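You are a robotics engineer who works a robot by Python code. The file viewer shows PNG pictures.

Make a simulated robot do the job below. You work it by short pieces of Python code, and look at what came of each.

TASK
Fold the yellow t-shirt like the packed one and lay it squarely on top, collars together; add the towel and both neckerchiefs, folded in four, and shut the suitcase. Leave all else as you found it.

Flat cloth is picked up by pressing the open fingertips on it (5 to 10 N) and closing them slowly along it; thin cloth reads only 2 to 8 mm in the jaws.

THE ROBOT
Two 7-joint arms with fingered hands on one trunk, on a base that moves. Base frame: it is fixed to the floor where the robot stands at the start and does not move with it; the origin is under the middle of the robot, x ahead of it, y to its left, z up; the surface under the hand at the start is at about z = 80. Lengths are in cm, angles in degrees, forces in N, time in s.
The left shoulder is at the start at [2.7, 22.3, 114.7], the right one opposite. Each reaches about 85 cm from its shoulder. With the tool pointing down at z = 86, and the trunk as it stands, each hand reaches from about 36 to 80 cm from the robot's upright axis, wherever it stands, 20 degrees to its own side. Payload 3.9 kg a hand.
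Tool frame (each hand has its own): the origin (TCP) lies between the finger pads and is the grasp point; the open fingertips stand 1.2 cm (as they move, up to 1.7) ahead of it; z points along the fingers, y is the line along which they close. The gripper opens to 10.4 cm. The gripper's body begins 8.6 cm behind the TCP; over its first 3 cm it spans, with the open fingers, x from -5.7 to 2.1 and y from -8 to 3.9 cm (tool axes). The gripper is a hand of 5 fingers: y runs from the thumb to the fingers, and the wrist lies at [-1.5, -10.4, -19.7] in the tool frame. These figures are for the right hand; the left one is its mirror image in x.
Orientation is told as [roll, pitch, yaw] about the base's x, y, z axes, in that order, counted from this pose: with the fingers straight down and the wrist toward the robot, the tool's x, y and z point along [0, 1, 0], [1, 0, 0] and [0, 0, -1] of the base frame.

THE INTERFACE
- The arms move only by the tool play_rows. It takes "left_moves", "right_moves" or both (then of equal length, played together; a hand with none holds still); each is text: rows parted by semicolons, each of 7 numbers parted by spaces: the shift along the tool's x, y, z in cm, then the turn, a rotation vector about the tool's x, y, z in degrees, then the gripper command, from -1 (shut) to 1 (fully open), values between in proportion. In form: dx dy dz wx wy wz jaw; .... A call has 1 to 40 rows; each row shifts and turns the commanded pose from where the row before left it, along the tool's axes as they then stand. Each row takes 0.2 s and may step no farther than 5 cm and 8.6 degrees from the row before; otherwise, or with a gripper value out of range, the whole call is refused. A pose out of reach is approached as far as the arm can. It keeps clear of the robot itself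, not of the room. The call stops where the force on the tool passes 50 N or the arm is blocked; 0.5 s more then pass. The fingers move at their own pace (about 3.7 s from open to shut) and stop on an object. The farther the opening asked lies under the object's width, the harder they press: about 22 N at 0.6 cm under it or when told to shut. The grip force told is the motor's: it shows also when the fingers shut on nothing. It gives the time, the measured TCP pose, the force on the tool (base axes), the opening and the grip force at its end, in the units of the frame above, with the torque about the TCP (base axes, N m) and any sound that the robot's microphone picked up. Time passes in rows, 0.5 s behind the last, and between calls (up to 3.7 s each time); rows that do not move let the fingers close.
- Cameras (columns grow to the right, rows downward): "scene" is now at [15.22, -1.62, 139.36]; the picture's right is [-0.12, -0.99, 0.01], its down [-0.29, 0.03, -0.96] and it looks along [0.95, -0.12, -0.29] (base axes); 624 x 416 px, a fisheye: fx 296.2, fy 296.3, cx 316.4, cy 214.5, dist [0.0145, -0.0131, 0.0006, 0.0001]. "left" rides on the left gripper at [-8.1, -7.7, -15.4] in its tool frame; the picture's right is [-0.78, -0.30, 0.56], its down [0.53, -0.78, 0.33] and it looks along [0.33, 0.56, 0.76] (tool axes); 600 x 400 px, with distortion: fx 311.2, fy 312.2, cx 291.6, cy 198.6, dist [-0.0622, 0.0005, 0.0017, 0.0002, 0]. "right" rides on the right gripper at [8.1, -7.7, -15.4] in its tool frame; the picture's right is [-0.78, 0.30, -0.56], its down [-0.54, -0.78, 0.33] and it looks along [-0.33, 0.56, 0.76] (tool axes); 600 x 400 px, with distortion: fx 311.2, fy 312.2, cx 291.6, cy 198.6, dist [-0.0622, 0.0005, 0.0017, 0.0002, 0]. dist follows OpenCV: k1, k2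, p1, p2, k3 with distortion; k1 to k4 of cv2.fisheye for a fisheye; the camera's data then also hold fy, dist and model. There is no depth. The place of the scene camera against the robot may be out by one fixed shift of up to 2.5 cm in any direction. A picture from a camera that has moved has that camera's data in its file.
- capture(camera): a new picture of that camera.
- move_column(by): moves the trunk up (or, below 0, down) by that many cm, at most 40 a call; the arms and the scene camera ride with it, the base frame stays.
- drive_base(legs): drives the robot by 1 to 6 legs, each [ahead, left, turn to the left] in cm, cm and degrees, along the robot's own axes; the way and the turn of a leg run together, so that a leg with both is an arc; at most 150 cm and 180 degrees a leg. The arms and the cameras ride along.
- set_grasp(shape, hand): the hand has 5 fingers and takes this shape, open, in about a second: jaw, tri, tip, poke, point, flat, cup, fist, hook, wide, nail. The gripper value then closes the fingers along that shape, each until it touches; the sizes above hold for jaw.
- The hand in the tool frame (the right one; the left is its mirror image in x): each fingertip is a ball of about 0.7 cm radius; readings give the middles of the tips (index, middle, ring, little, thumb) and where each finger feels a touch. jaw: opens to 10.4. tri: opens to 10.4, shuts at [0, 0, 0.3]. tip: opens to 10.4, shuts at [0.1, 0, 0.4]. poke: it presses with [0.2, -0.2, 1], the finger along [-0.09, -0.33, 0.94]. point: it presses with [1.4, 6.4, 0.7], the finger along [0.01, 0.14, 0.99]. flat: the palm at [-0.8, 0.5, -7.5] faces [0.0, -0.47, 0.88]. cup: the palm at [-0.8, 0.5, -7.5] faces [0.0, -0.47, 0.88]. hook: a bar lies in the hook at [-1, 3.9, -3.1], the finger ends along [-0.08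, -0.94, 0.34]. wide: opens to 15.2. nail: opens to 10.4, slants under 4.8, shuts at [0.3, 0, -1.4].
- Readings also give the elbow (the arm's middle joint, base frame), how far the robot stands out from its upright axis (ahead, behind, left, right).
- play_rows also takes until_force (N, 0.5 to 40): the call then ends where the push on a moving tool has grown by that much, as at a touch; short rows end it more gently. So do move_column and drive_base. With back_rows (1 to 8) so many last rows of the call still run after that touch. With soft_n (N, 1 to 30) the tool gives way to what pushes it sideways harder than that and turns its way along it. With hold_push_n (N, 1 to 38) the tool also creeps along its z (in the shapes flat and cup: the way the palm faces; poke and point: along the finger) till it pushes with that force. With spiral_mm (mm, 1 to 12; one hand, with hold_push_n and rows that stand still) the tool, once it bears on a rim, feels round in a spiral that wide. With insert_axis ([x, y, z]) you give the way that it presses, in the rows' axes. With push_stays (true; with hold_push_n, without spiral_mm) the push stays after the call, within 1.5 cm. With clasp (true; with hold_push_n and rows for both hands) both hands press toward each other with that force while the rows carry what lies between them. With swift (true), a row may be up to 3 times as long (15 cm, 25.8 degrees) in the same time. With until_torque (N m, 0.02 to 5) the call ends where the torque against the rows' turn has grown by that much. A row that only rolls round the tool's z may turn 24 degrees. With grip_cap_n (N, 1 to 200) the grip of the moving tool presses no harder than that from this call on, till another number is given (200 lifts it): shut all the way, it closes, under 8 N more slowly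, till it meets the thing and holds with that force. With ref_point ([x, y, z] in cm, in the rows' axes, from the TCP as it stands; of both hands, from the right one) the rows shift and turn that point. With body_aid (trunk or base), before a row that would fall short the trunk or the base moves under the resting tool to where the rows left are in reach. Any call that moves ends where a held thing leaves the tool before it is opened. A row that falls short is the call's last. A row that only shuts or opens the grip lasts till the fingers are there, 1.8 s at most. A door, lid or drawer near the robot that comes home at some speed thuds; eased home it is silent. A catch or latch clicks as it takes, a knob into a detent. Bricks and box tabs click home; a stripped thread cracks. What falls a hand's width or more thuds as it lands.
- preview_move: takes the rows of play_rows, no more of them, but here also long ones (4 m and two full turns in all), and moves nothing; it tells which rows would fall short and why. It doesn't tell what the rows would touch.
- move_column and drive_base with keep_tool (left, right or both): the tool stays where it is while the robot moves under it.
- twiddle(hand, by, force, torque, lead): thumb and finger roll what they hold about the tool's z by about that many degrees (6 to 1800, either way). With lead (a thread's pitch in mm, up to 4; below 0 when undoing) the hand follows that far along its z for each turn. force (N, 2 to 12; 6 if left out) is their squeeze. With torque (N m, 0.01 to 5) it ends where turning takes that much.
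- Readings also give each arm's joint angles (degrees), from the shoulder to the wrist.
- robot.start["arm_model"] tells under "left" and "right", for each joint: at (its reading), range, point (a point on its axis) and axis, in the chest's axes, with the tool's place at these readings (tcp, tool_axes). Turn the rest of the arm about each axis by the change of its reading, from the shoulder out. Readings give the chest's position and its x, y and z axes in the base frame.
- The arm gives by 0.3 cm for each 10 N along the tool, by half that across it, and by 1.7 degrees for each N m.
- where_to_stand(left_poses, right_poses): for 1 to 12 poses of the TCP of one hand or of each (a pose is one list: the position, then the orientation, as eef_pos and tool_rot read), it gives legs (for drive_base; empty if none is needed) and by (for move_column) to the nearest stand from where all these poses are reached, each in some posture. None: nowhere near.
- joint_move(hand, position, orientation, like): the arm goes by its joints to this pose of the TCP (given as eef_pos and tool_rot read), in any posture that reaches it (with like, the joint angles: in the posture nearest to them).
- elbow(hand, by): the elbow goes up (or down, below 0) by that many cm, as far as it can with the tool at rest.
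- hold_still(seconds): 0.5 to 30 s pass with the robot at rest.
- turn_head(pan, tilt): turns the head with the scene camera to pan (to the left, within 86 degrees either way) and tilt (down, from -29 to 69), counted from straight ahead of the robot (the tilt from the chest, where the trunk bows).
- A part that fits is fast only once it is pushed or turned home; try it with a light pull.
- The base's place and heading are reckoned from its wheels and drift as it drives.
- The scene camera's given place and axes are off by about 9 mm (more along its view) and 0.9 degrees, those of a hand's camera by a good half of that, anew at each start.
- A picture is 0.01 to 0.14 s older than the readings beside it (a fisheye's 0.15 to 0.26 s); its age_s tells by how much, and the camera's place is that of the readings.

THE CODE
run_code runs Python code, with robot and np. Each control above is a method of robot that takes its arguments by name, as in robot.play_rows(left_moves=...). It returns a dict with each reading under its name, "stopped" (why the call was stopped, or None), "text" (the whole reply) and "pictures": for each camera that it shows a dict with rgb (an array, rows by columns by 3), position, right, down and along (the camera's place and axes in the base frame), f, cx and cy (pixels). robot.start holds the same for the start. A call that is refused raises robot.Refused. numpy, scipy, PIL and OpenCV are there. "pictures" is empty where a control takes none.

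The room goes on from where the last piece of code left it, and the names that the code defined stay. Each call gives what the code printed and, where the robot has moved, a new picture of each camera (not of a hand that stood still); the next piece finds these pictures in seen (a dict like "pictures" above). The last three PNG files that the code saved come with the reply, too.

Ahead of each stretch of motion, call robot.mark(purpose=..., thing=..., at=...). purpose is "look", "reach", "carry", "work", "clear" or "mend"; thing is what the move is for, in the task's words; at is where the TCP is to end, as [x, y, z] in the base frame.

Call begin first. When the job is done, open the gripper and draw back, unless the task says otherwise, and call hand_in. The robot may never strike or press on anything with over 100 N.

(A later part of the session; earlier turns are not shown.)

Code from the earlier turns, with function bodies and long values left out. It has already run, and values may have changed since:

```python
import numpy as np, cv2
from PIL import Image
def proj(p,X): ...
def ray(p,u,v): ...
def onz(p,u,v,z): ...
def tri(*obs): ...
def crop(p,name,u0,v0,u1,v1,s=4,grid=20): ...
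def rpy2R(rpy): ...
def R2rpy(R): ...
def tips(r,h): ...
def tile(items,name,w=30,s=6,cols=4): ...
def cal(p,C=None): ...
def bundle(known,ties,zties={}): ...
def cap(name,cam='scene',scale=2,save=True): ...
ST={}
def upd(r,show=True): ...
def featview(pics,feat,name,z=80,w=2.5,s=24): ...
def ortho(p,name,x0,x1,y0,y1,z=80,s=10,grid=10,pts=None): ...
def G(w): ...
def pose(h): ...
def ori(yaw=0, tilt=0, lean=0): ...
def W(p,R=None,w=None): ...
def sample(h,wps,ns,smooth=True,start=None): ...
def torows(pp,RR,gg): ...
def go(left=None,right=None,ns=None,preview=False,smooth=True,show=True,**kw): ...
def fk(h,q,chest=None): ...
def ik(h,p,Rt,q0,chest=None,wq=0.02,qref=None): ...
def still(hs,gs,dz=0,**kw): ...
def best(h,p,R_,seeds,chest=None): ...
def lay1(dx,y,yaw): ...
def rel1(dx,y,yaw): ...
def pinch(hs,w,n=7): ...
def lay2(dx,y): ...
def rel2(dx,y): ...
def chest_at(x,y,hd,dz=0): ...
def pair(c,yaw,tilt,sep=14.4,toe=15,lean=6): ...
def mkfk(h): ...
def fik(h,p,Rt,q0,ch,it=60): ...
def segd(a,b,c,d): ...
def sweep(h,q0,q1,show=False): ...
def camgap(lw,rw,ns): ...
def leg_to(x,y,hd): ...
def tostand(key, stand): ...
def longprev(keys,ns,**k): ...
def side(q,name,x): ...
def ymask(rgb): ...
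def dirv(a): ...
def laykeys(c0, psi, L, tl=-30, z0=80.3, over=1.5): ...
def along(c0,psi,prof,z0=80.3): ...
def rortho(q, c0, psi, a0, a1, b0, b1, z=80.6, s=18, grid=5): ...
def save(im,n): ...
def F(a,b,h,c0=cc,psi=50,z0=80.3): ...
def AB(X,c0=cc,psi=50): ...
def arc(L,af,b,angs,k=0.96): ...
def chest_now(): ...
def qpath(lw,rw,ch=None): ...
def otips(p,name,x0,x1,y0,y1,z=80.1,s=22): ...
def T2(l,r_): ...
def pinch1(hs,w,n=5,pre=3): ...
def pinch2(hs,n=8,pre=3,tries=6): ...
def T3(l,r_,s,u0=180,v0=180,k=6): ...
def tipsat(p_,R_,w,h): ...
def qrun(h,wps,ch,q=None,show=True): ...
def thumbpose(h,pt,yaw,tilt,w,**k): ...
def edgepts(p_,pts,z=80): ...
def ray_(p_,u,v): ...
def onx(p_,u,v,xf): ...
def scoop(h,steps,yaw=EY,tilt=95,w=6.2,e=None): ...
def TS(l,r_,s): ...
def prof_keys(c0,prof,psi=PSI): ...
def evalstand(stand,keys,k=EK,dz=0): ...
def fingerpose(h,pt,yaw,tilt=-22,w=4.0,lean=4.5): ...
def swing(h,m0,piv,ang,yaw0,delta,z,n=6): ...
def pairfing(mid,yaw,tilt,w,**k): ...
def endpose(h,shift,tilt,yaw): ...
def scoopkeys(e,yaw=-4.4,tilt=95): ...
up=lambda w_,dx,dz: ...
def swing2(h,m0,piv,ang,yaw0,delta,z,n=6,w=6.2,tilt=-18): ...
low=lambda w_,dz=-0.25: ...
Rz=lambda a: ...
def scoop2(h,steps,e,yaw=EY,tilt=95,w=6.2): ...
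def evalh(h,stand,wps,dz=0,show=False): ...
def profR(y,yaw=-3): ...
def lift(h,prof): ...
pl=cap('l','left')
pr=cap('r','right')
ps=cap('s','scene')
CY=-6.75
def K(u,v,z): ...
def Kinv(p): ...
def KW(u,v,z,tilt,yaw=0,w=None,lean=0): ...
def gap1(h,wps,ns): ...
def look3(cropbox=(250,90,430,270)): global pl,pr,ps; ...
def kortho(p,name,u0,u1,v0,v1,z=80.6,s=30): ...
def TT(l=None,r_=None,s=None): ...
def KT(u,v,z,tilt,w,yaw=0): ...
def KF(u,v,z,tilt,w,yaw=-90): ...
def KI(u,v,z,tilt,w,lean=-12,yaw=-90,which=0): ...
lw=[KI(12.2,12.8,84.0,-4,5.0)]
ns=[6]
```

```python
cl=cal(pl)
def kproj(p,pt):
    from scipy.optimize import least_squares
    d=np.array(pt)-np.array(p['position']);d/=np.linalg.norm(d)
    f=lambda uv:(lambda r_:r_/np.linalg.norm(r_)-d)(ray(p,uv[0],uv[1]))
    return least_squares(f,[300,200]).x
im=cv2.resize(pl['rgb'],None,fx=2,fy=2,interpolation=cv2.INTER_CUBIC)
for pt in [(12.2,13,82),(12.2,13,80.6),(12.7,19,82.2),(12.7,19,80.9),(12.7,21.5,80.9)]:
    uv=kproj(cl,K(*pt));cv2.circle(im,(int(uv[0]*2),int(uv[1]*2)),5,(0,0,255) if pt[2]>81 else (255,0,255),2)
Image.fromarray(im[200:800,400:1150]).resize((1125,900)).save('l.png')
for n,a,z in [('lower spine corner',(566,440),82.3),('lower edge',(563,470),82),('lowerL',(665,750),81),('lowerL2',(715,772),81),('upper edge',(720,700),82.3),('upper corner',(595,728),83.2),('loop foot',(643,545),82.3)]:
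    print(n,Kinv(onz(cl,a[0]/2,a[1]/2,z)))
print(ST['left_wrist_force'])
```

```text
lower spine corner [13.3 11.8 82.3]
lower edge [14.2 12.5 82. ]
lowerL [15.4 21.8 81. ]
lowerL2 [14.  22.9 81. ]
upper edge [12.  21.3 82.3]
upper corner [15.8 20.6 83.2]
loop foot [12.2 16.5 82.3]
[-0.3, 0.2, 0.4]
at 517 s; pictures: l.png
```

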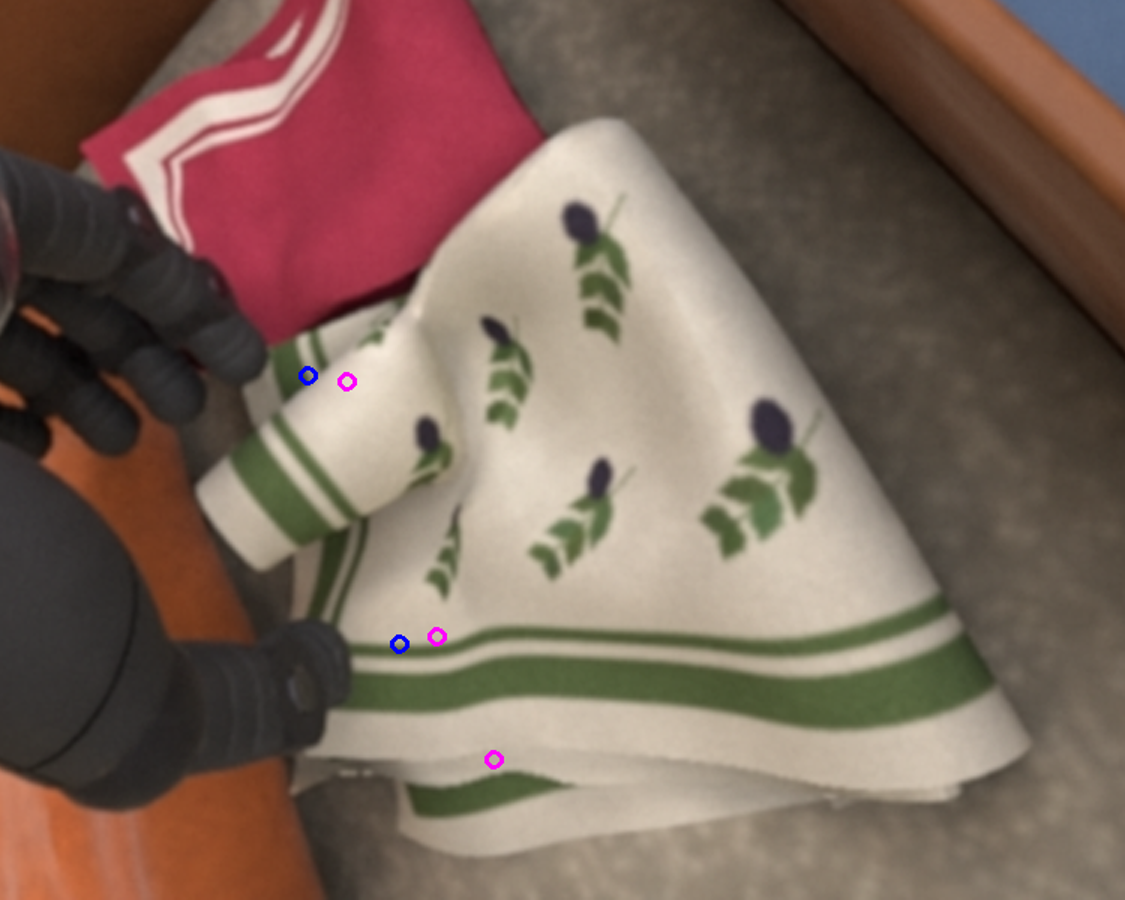

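```python
lw=[KI(12.2,13.0,82.2,-0.5,5.0),KI(12.2,13.0,80.7,-0.5,5.0)];ns=[4,8]
for w_ in lw: print(Kinv(w_[0]),[Kinv(t).tolist() for t in tipsat(w_[0],w_[1],w_[2],'left')])
robot.mark(purpose='mend',thing='white neckerchief',at=[float(v) for v in lw[-1][0].round(1)])
r=go(lw,None,ns,until_force=4);print(r.get('left_touch'),r['left_moment'],[Kinv(t).tolist() for t in tips(ST,'left')]);look3((220,90,400,270))
```

```text
[12.7 16.2 82.7] [[12.2, 13.0, 82.2], [13.9, 13.0, 82.5], [15.4, 12.9, 83.3], [16.6, 12.9, 84.8], [12.7, 19.5, 82.6]]
[12.7 16.2 81.2] [[12.2, 13.0, 80.7], [13.9, 13.0, 81.0], [15.4, 12.9, 81.8], [16.6, 12.9, 83.3], [12.7, 19.5, 81.1]]
t 519.2 stopped: stopped in row 9 (left hand): the force on the tool changed by as much as was asked; the commanded pose now lies on the row's line, as far along as the tool got | base [-37.21, -14.22, -3.9] trunk [-26.4, 12.7]
  left [15.76, -18.28, 82.07] [12.0, 0.4, -96.8] F [0.1, 0.0, 1.7] w 4.91 g 0.0 elb [-3.7, 16.8, 103.1] q [70.5, 23.1, -77.1, 78.4, 86.8, -54.5, -49.7]
  right [3.01, -45.22, 102.04] [-0.1, -9.7, 18.4] F [0.1, -0.2, -0.2] w 4.95 g 0.0 elb [-32.3, -69.2, 112.1] q [56.8, 80.8, -39.3, 129.7, 74.8, -62.1, 27.0]
  > left joints allow a turn about the tool's z of: [120.0, -160.0]
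  > stopped in row 9 (left hand): the force on the tool changed by as much as was asked; the commanded pose now lies on the row's line, as far along as the tool got
None [-0.03, 0.06, -0.02] [[12.1, 13.1, 81.6], [13.8, 13.1, 81.9], [15.3, 13.0, 82.6], [16.5, 12.7, 84.1], [12.8, 19.5, 81.8]]
at 519 s; pictures: scene, left, l.png, r.png, s.png
```

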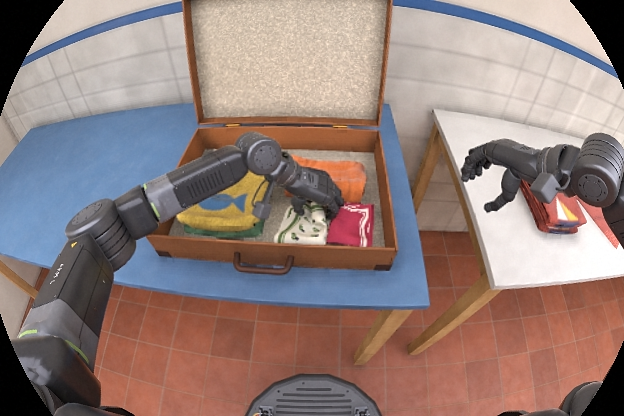

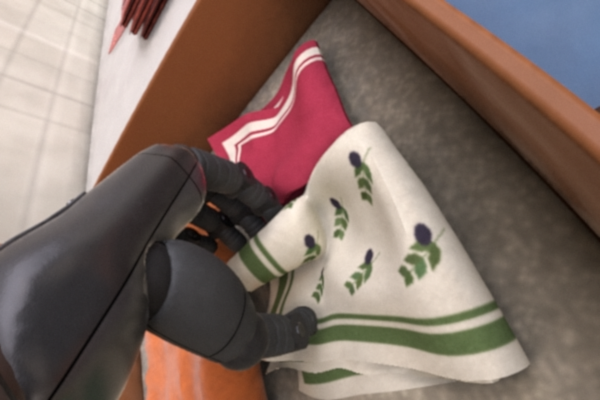

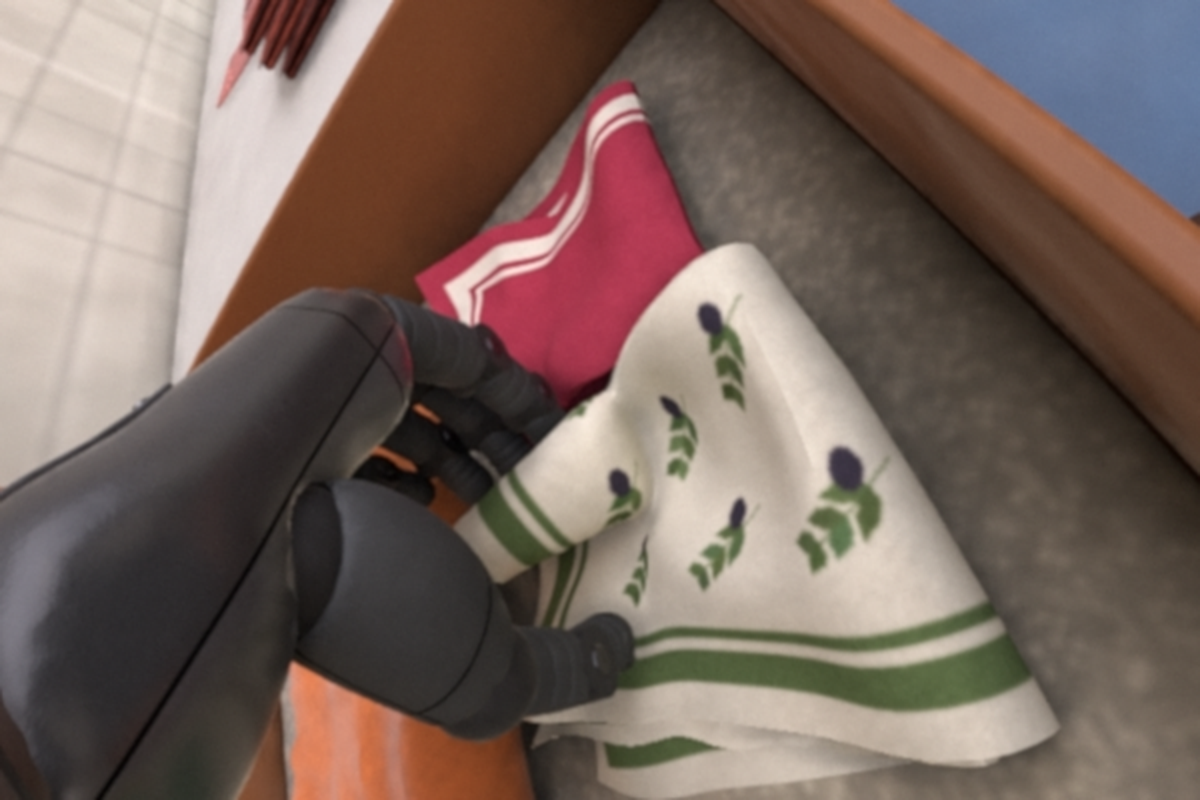

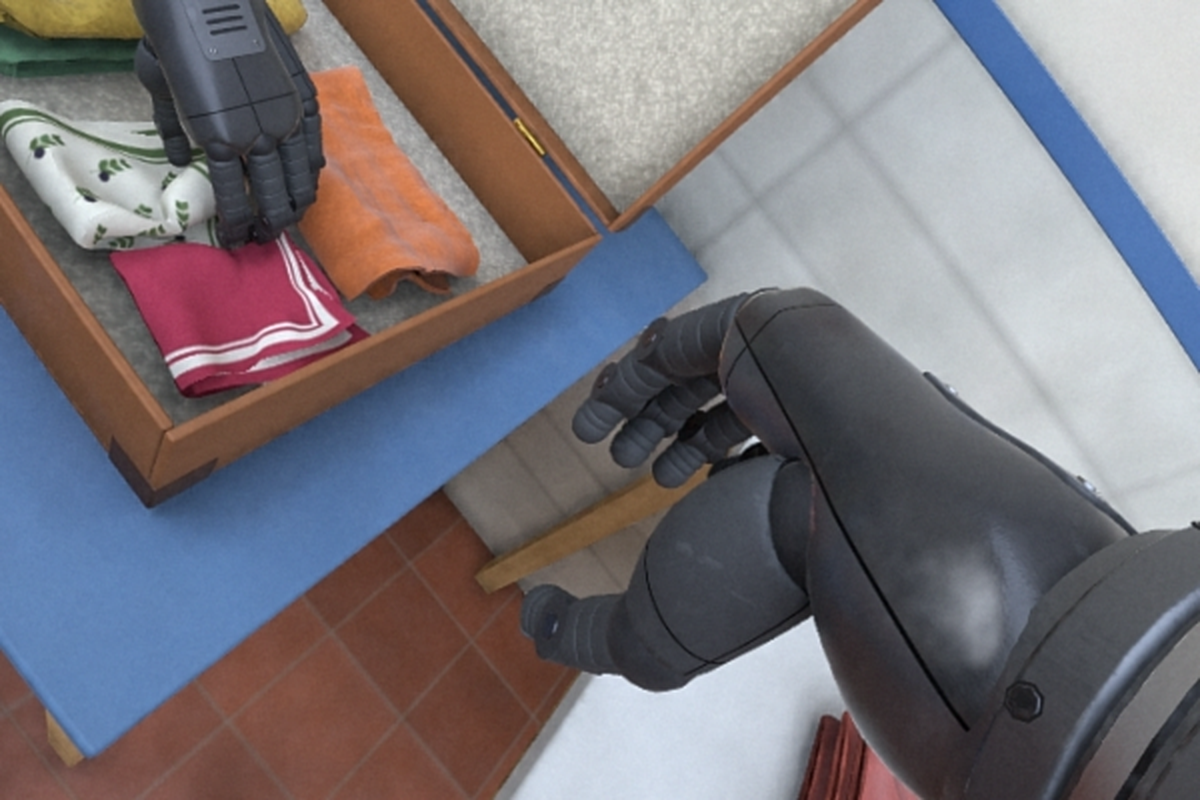

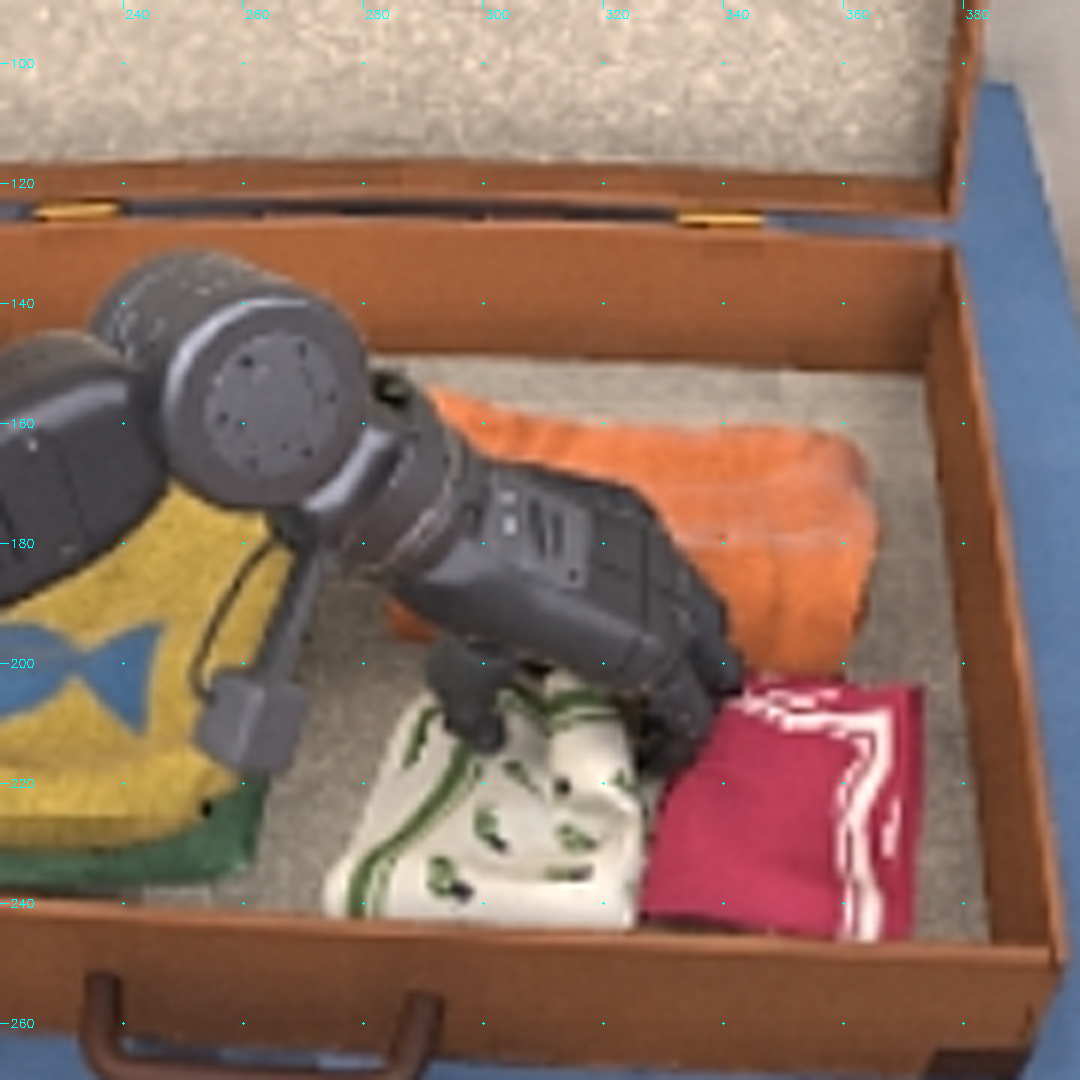

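```python
lw=[KI(12.15,13.05,81.3,1.0,5.0),KI(12.15,13.05,81.3,0.8,6.8),KI(12.15,13.05,81.3,0.8,6.8)];ns=[2,7,2]
robot.mark(purpose='mend',thing='white neckerchief',at=[float(v) for v in lw[-1][0].round(1)])
r=go(lw,None,ns);print(r.get('left_touch'),r['left_moment'],[Kinv(t).tolist() for t in tips(ST,'left')]);look3((220,90,400,270))
```

```text
t 521.9 stopped: None | base [-37.21, -14.22, -3.9] trunk [-26.4, 12.7]
  left [15.83, -17.34, 81.93] [12.0, -1.1, -96.5] F [0.1, -0.2, 4.4] w 7.37 g 10.1 elb [-4.2, 17.8, 102.7] q [69.3, 24.8, -76.0, 79.0, 88.1, -53.8, -51.5]
  right [2.96, -45.2, 102.09] [-0.1, -9.7, 18.4] F [0.0, 0.0, 0.0] w 4.95 g 0.1 elb [-32.3, -69.2, 112.1] q [56.8, 80.8, -39.3, 129.7, 74.8, -62.1, 27.0]
  > left_mean force: [0.39, -0.2, 4.28]
  > right_mean force: [0.14, -0.17, -0.09]
  > left joints allow a turn about the tool's z of: [120.0, -160.0]
None [0.01, 0.03, 0.02] [[12.1, 12.8, 81.4], [13.7, 13.1, 81.9], [15.4, 13.1, 82.5], [16.5, 13.3, 83.9], [12.6, 21.6, 81.6]]
at 523 s; pictures: scene, left, l.png, r.png, s.png
```

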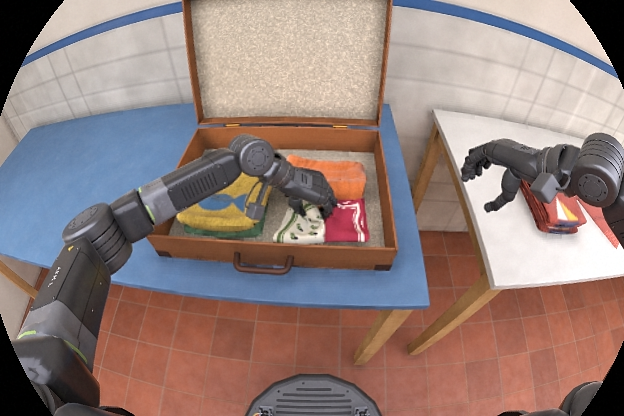

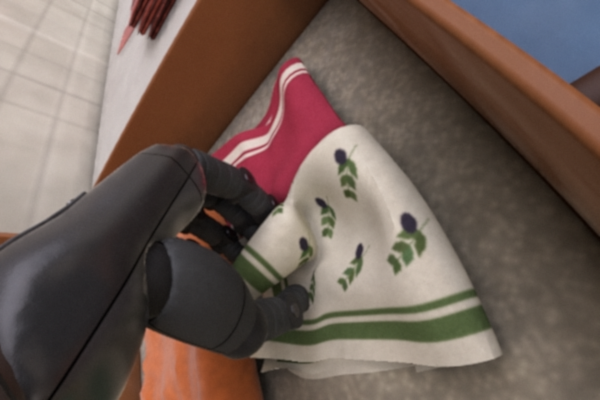

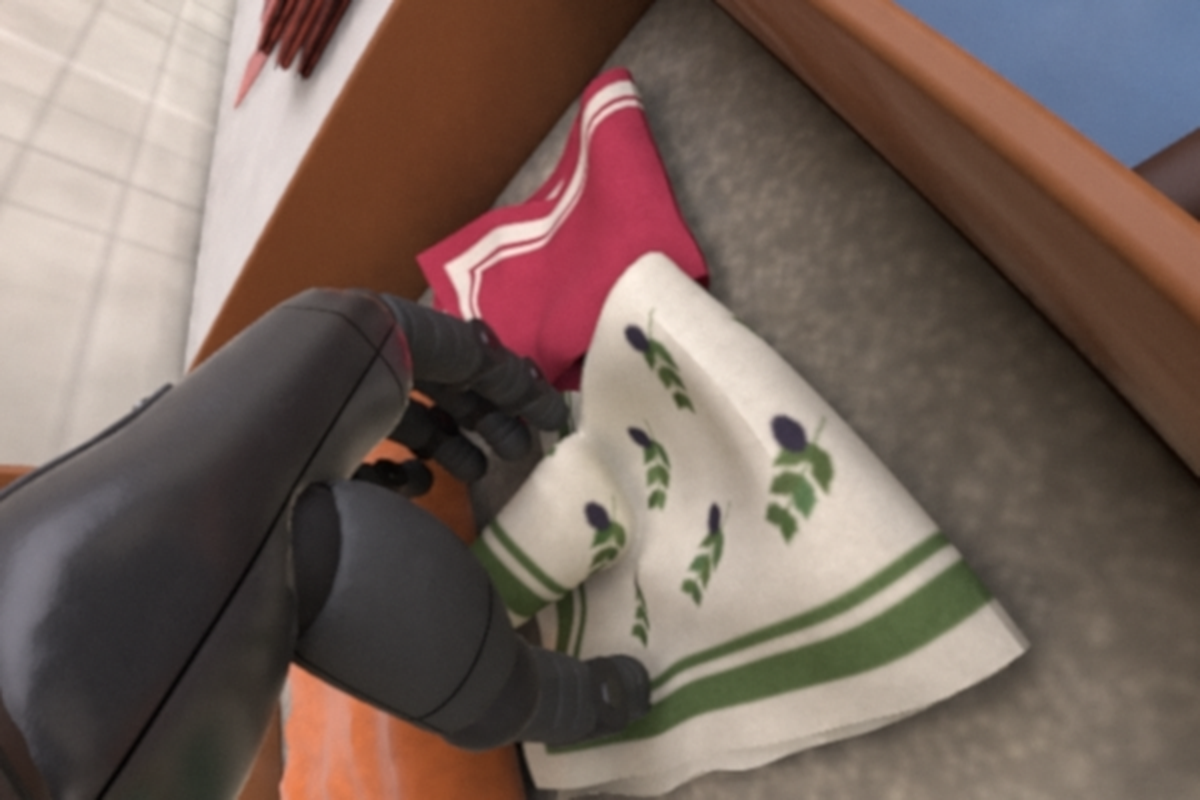

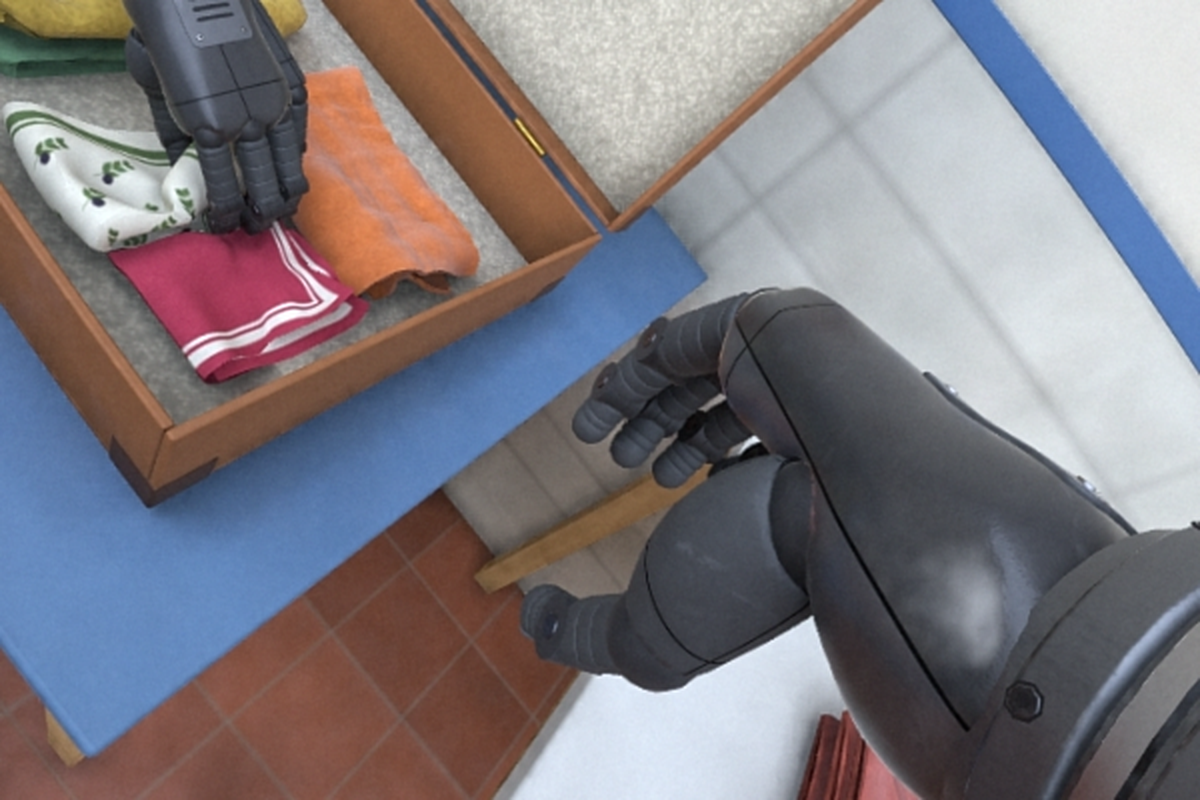

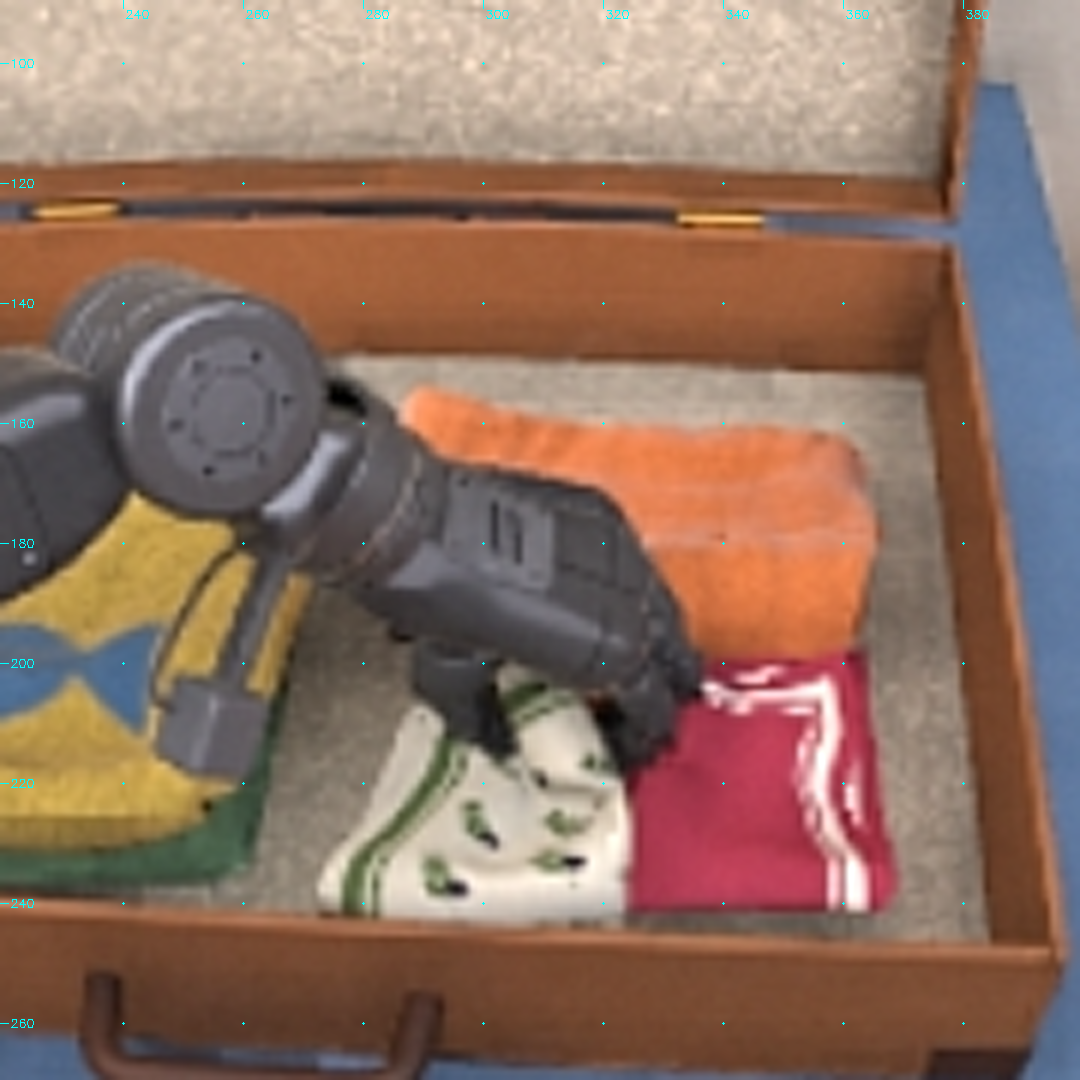

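```python
r=robot.capture(camera='left');print(r['text'])
look3((220,90,400,270))
```

```text
taken
at 523 s; pictures: l.png, r.png, s.png
```

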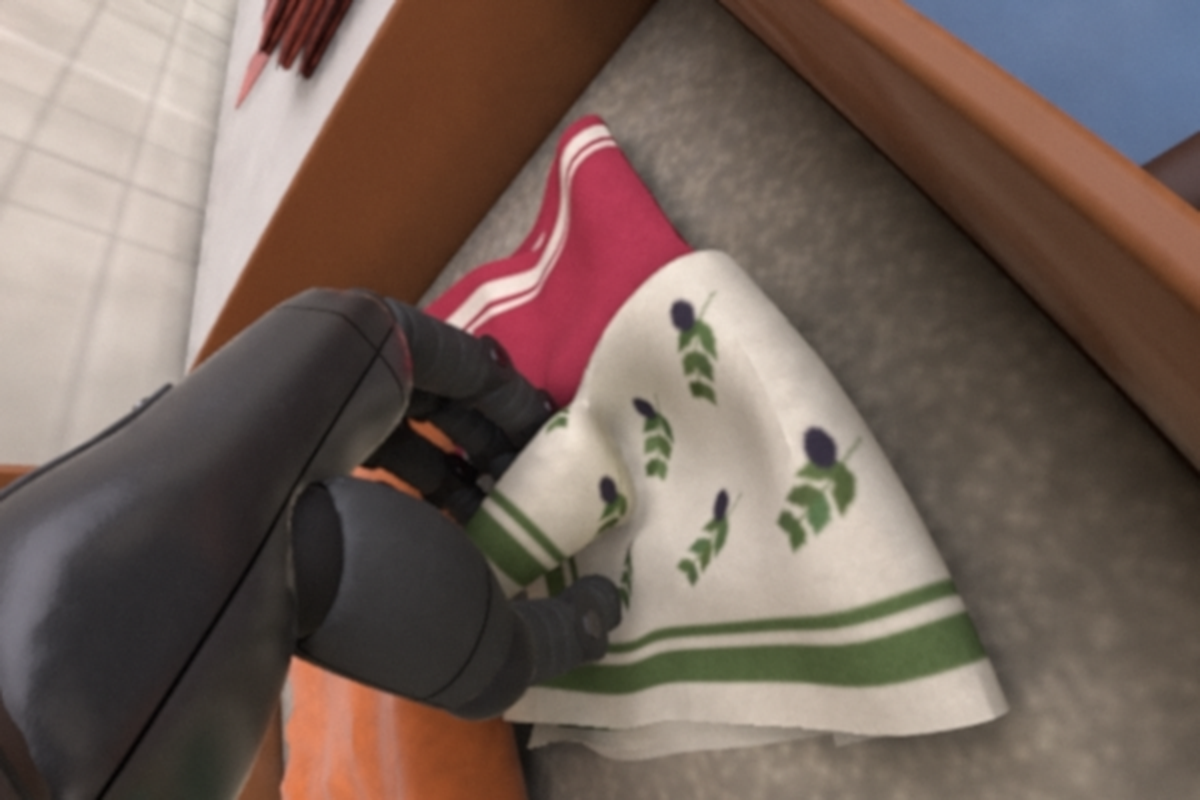

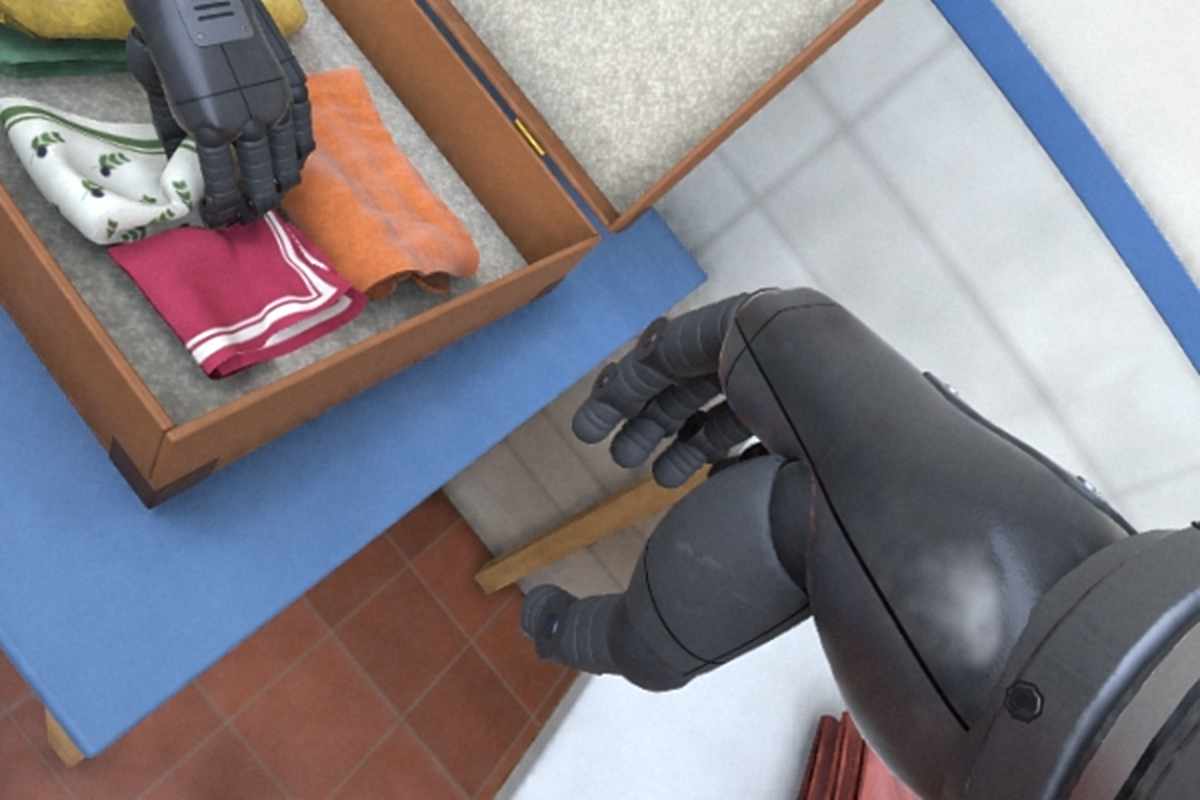

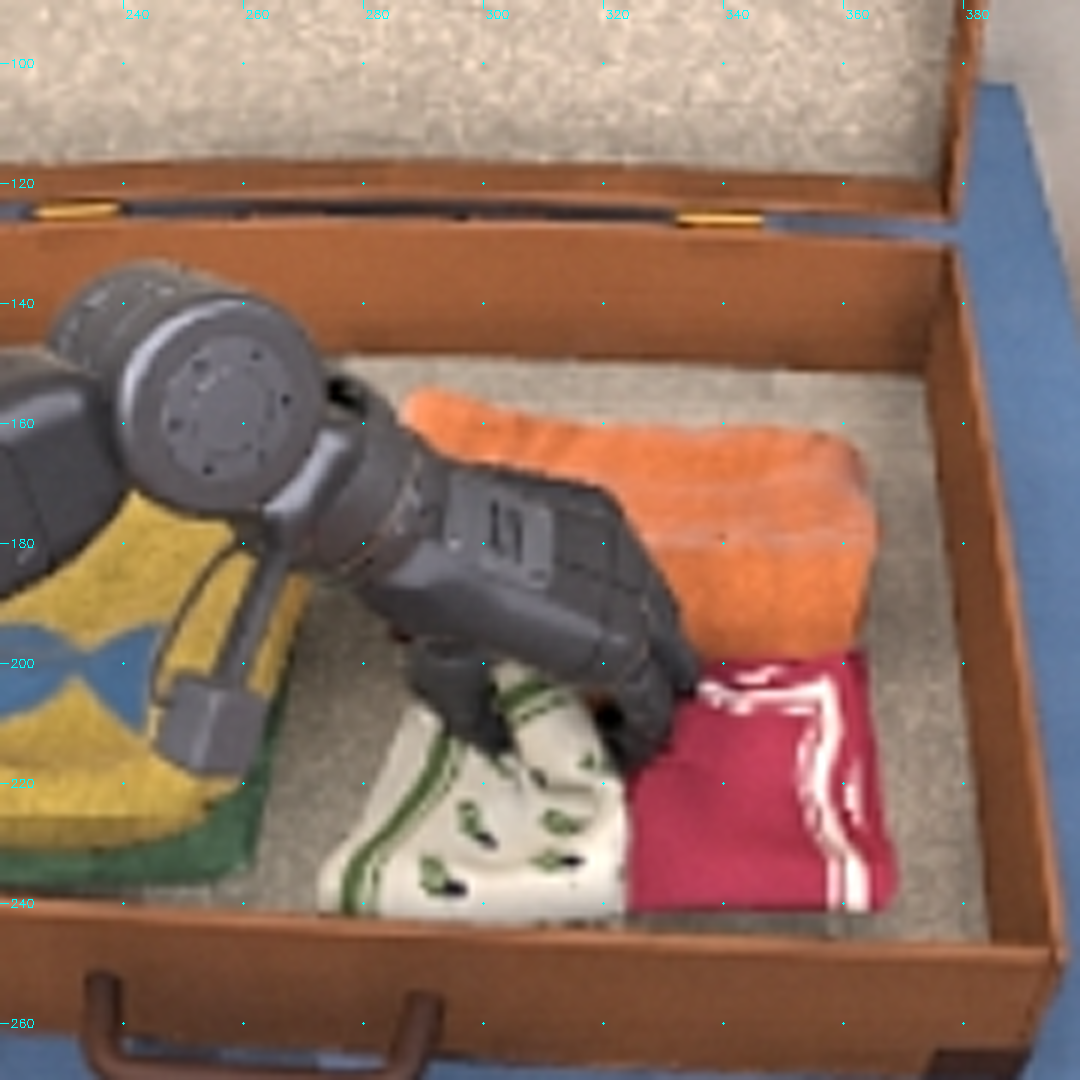

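```python
p0,R0c=pose('left')
lw=[W(p0,R0c,7.0),W(p0+[0,0,1.2],R0c,7.8),W(p0+[0,0,3.2],R0c,8.0),W(p0+[0,0,5.5],R0c,8.0)];ns=[1,1,1,2]
robot.mark(purpose='mend',thing='white neckerchief',at=[float(v) for v in lw[-1][0].round(1)])
r=go(lw,None,ns,smooth=False);print(r.get('left_touch'),r['left_moment'],[Kinv(t).tolist() for t in tips(ST,'left')]);look3((220,90,400,270))
```

```text
t 525.5 stopped: None | base [-37.21, -14.22, -3.9] trunk [-26.4, 12.7]
  left [15.84, -17.31, 87.26] [12.0, -0.9, -96.5] F [-0.1, -0.3, 0.3] w 8.03 g 0.1 elb [-3.5, 18.2, 105.0] q [73.7, 25.8, -73.8, 82.5, 89.0, -58.7, -47.3]
  right [3.0, -45.22, 102.07] [-0.1, -9.7, 18.4] F [0.1, -0.1, -0.1] w 4.95 g 0.0 elb [-32.3, -69.2, 112.1] q [56.8, 80.8, -39.3, 129.7, 74.8, -62.1, 27.0]
  > left joints allow a turn about the tool's z of: [130.0, -140.0]
None [0.06, -0.02, 0.03] [[12.1, 12.5, 86.8], [13.8, 12.5, 87.1], [15.4, 12.6, 87.9], [16.5, 12.8, 89.5], [12.6, 22.1, 86.9]]
at 526 s; pictures: scene, left, l.png, r.png, s.png
```

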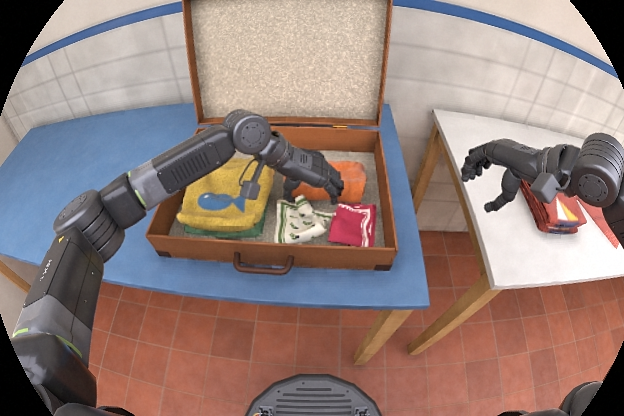

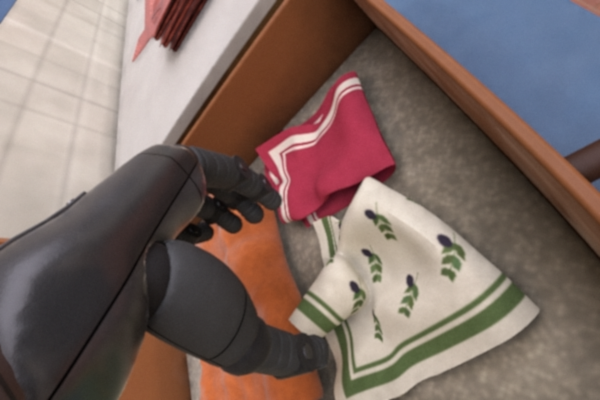

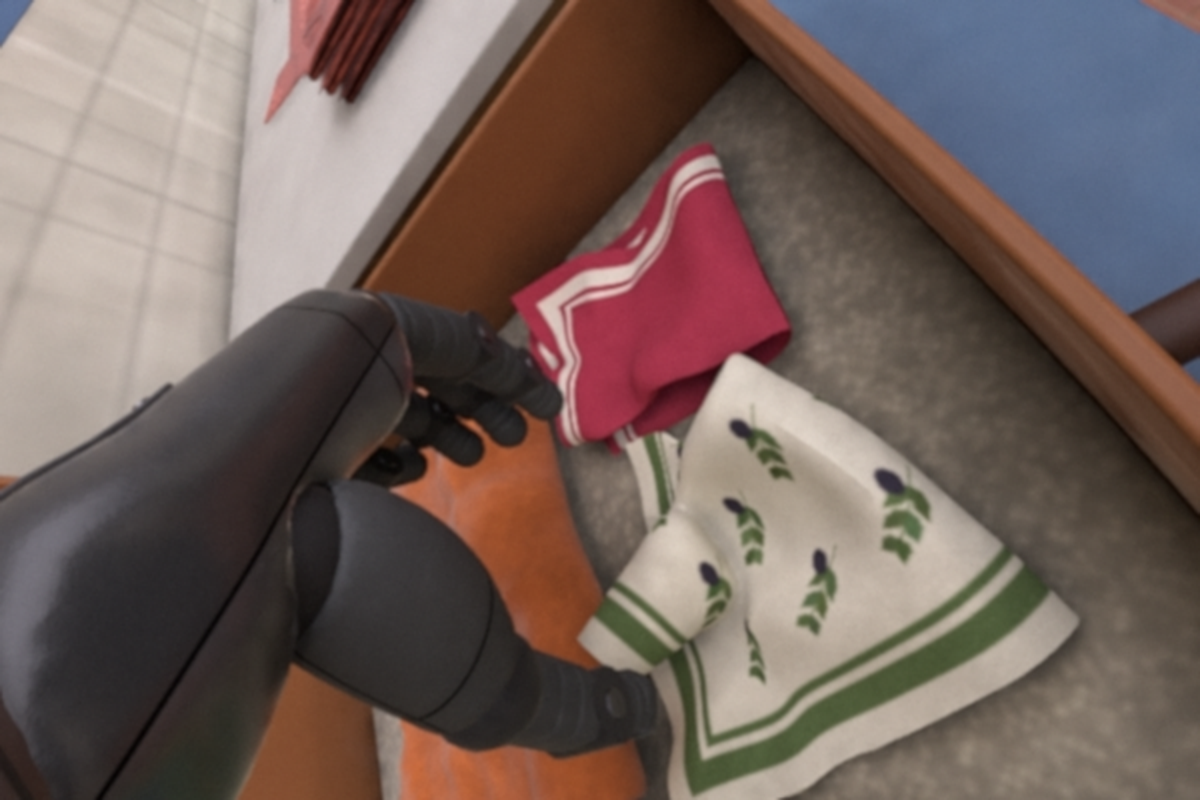

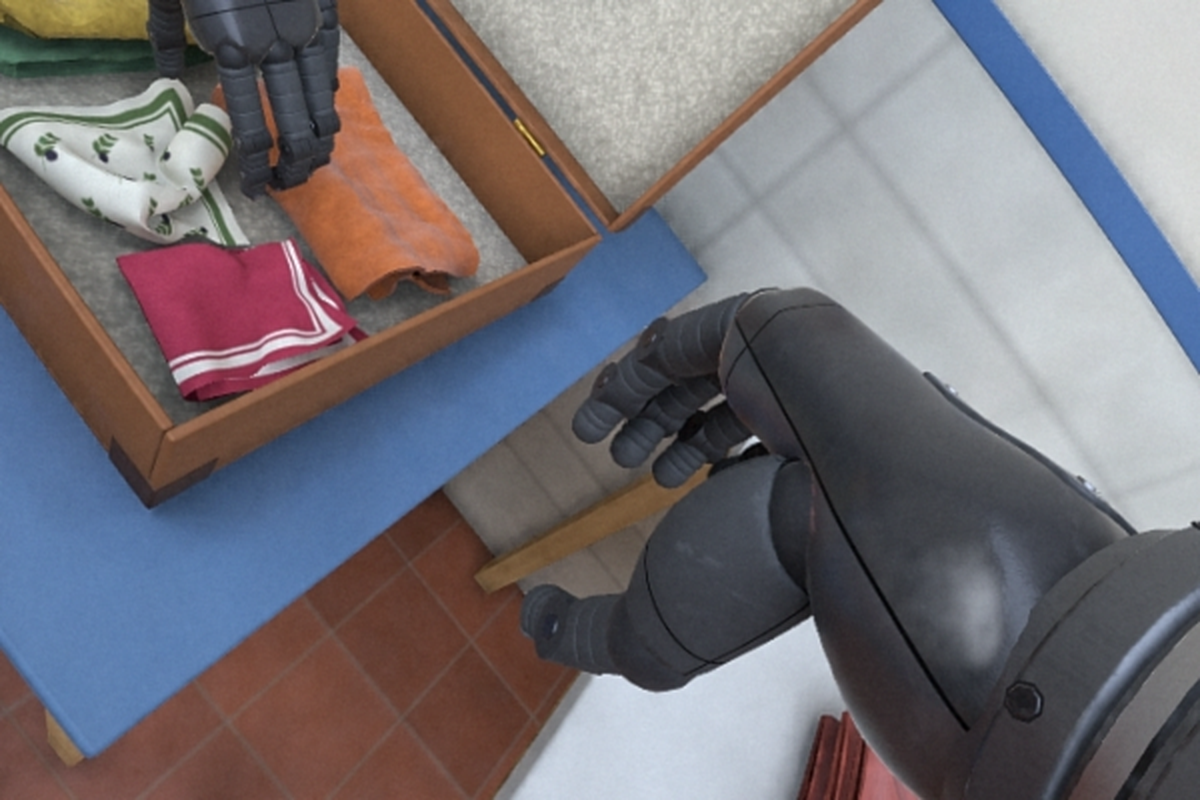

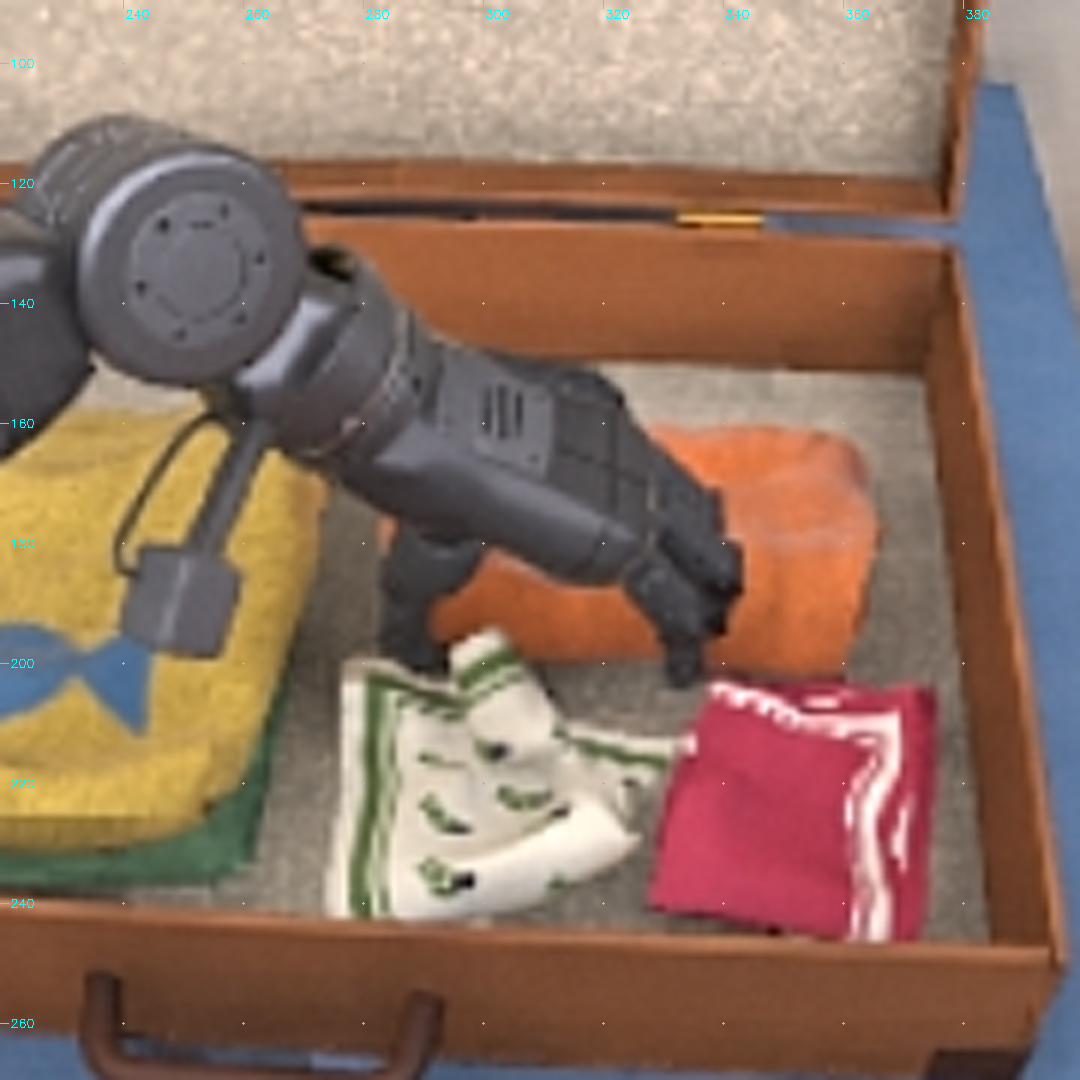

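```python
cl=cal(pl)
for n,l,r_,s in [('berry A',(888,482),(51,156),(462,880)),('berry B',(739,428),(104,205),(560,812)),('berry C',(819,560),(104,160),(455,828)),('berry loop',(708,574),(168,160),(497,750)),('fold R',(735,354),(145,228),(636,835)),('fold L',(1080,620),None,(332,880)),('lower spine',(628,445),(248,243),(672,737)),('upper L corner',None,(180,80),(343,662)),('stripe corner',(695,793),(178,92),(372,677)),('loop end1',(578,638),(230,112),(497,630)),('loop end2',(640,672),(205,102),(452,650))]:
    print(n,TT(l,r_,s))
ortho(cl,'o',2,24,-34,-4,z=82.3,s=36,grid=5)
crop(pr,'r',0,20,170,170,7);crop(ps,'s',265,185,345,250,14)
```

```text
berry A (array([ 5.2, 19.6, 83.3]), np.float64(4.0))
berry B (array([ 7.3, 16.1, 83.6]), np.float64(11.9))
berry C (array([ 8.5, 20.1, 81.7]), np.float64(5.3))
berry loop (array([11.8, 18.9, 82.3]), np.float64(3.9))
fold R (array([ 7.1, 13.6, 83.5]), np.float64(2.8))
fold L (array([ 3.1, 24. , 86. ]), np.float64(0.4))
lower spine (array([13.5, 12.3, 81.2]), np.float64(2.3))
upper L corner (array([16.8, 26. , 81.4]), np.float64(0.9))
stripe corner (array([15.5, 24.3, 82. ]), np.float64(3.9))
loop end1 (array([15.5, 19.3, 85.2]), np.float64(2.9))
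loop end2 (array([14.7, 20.9, 84.5]), np.float64(7.1))
at 526 s; pictures: o.png, r.png, s.png
```

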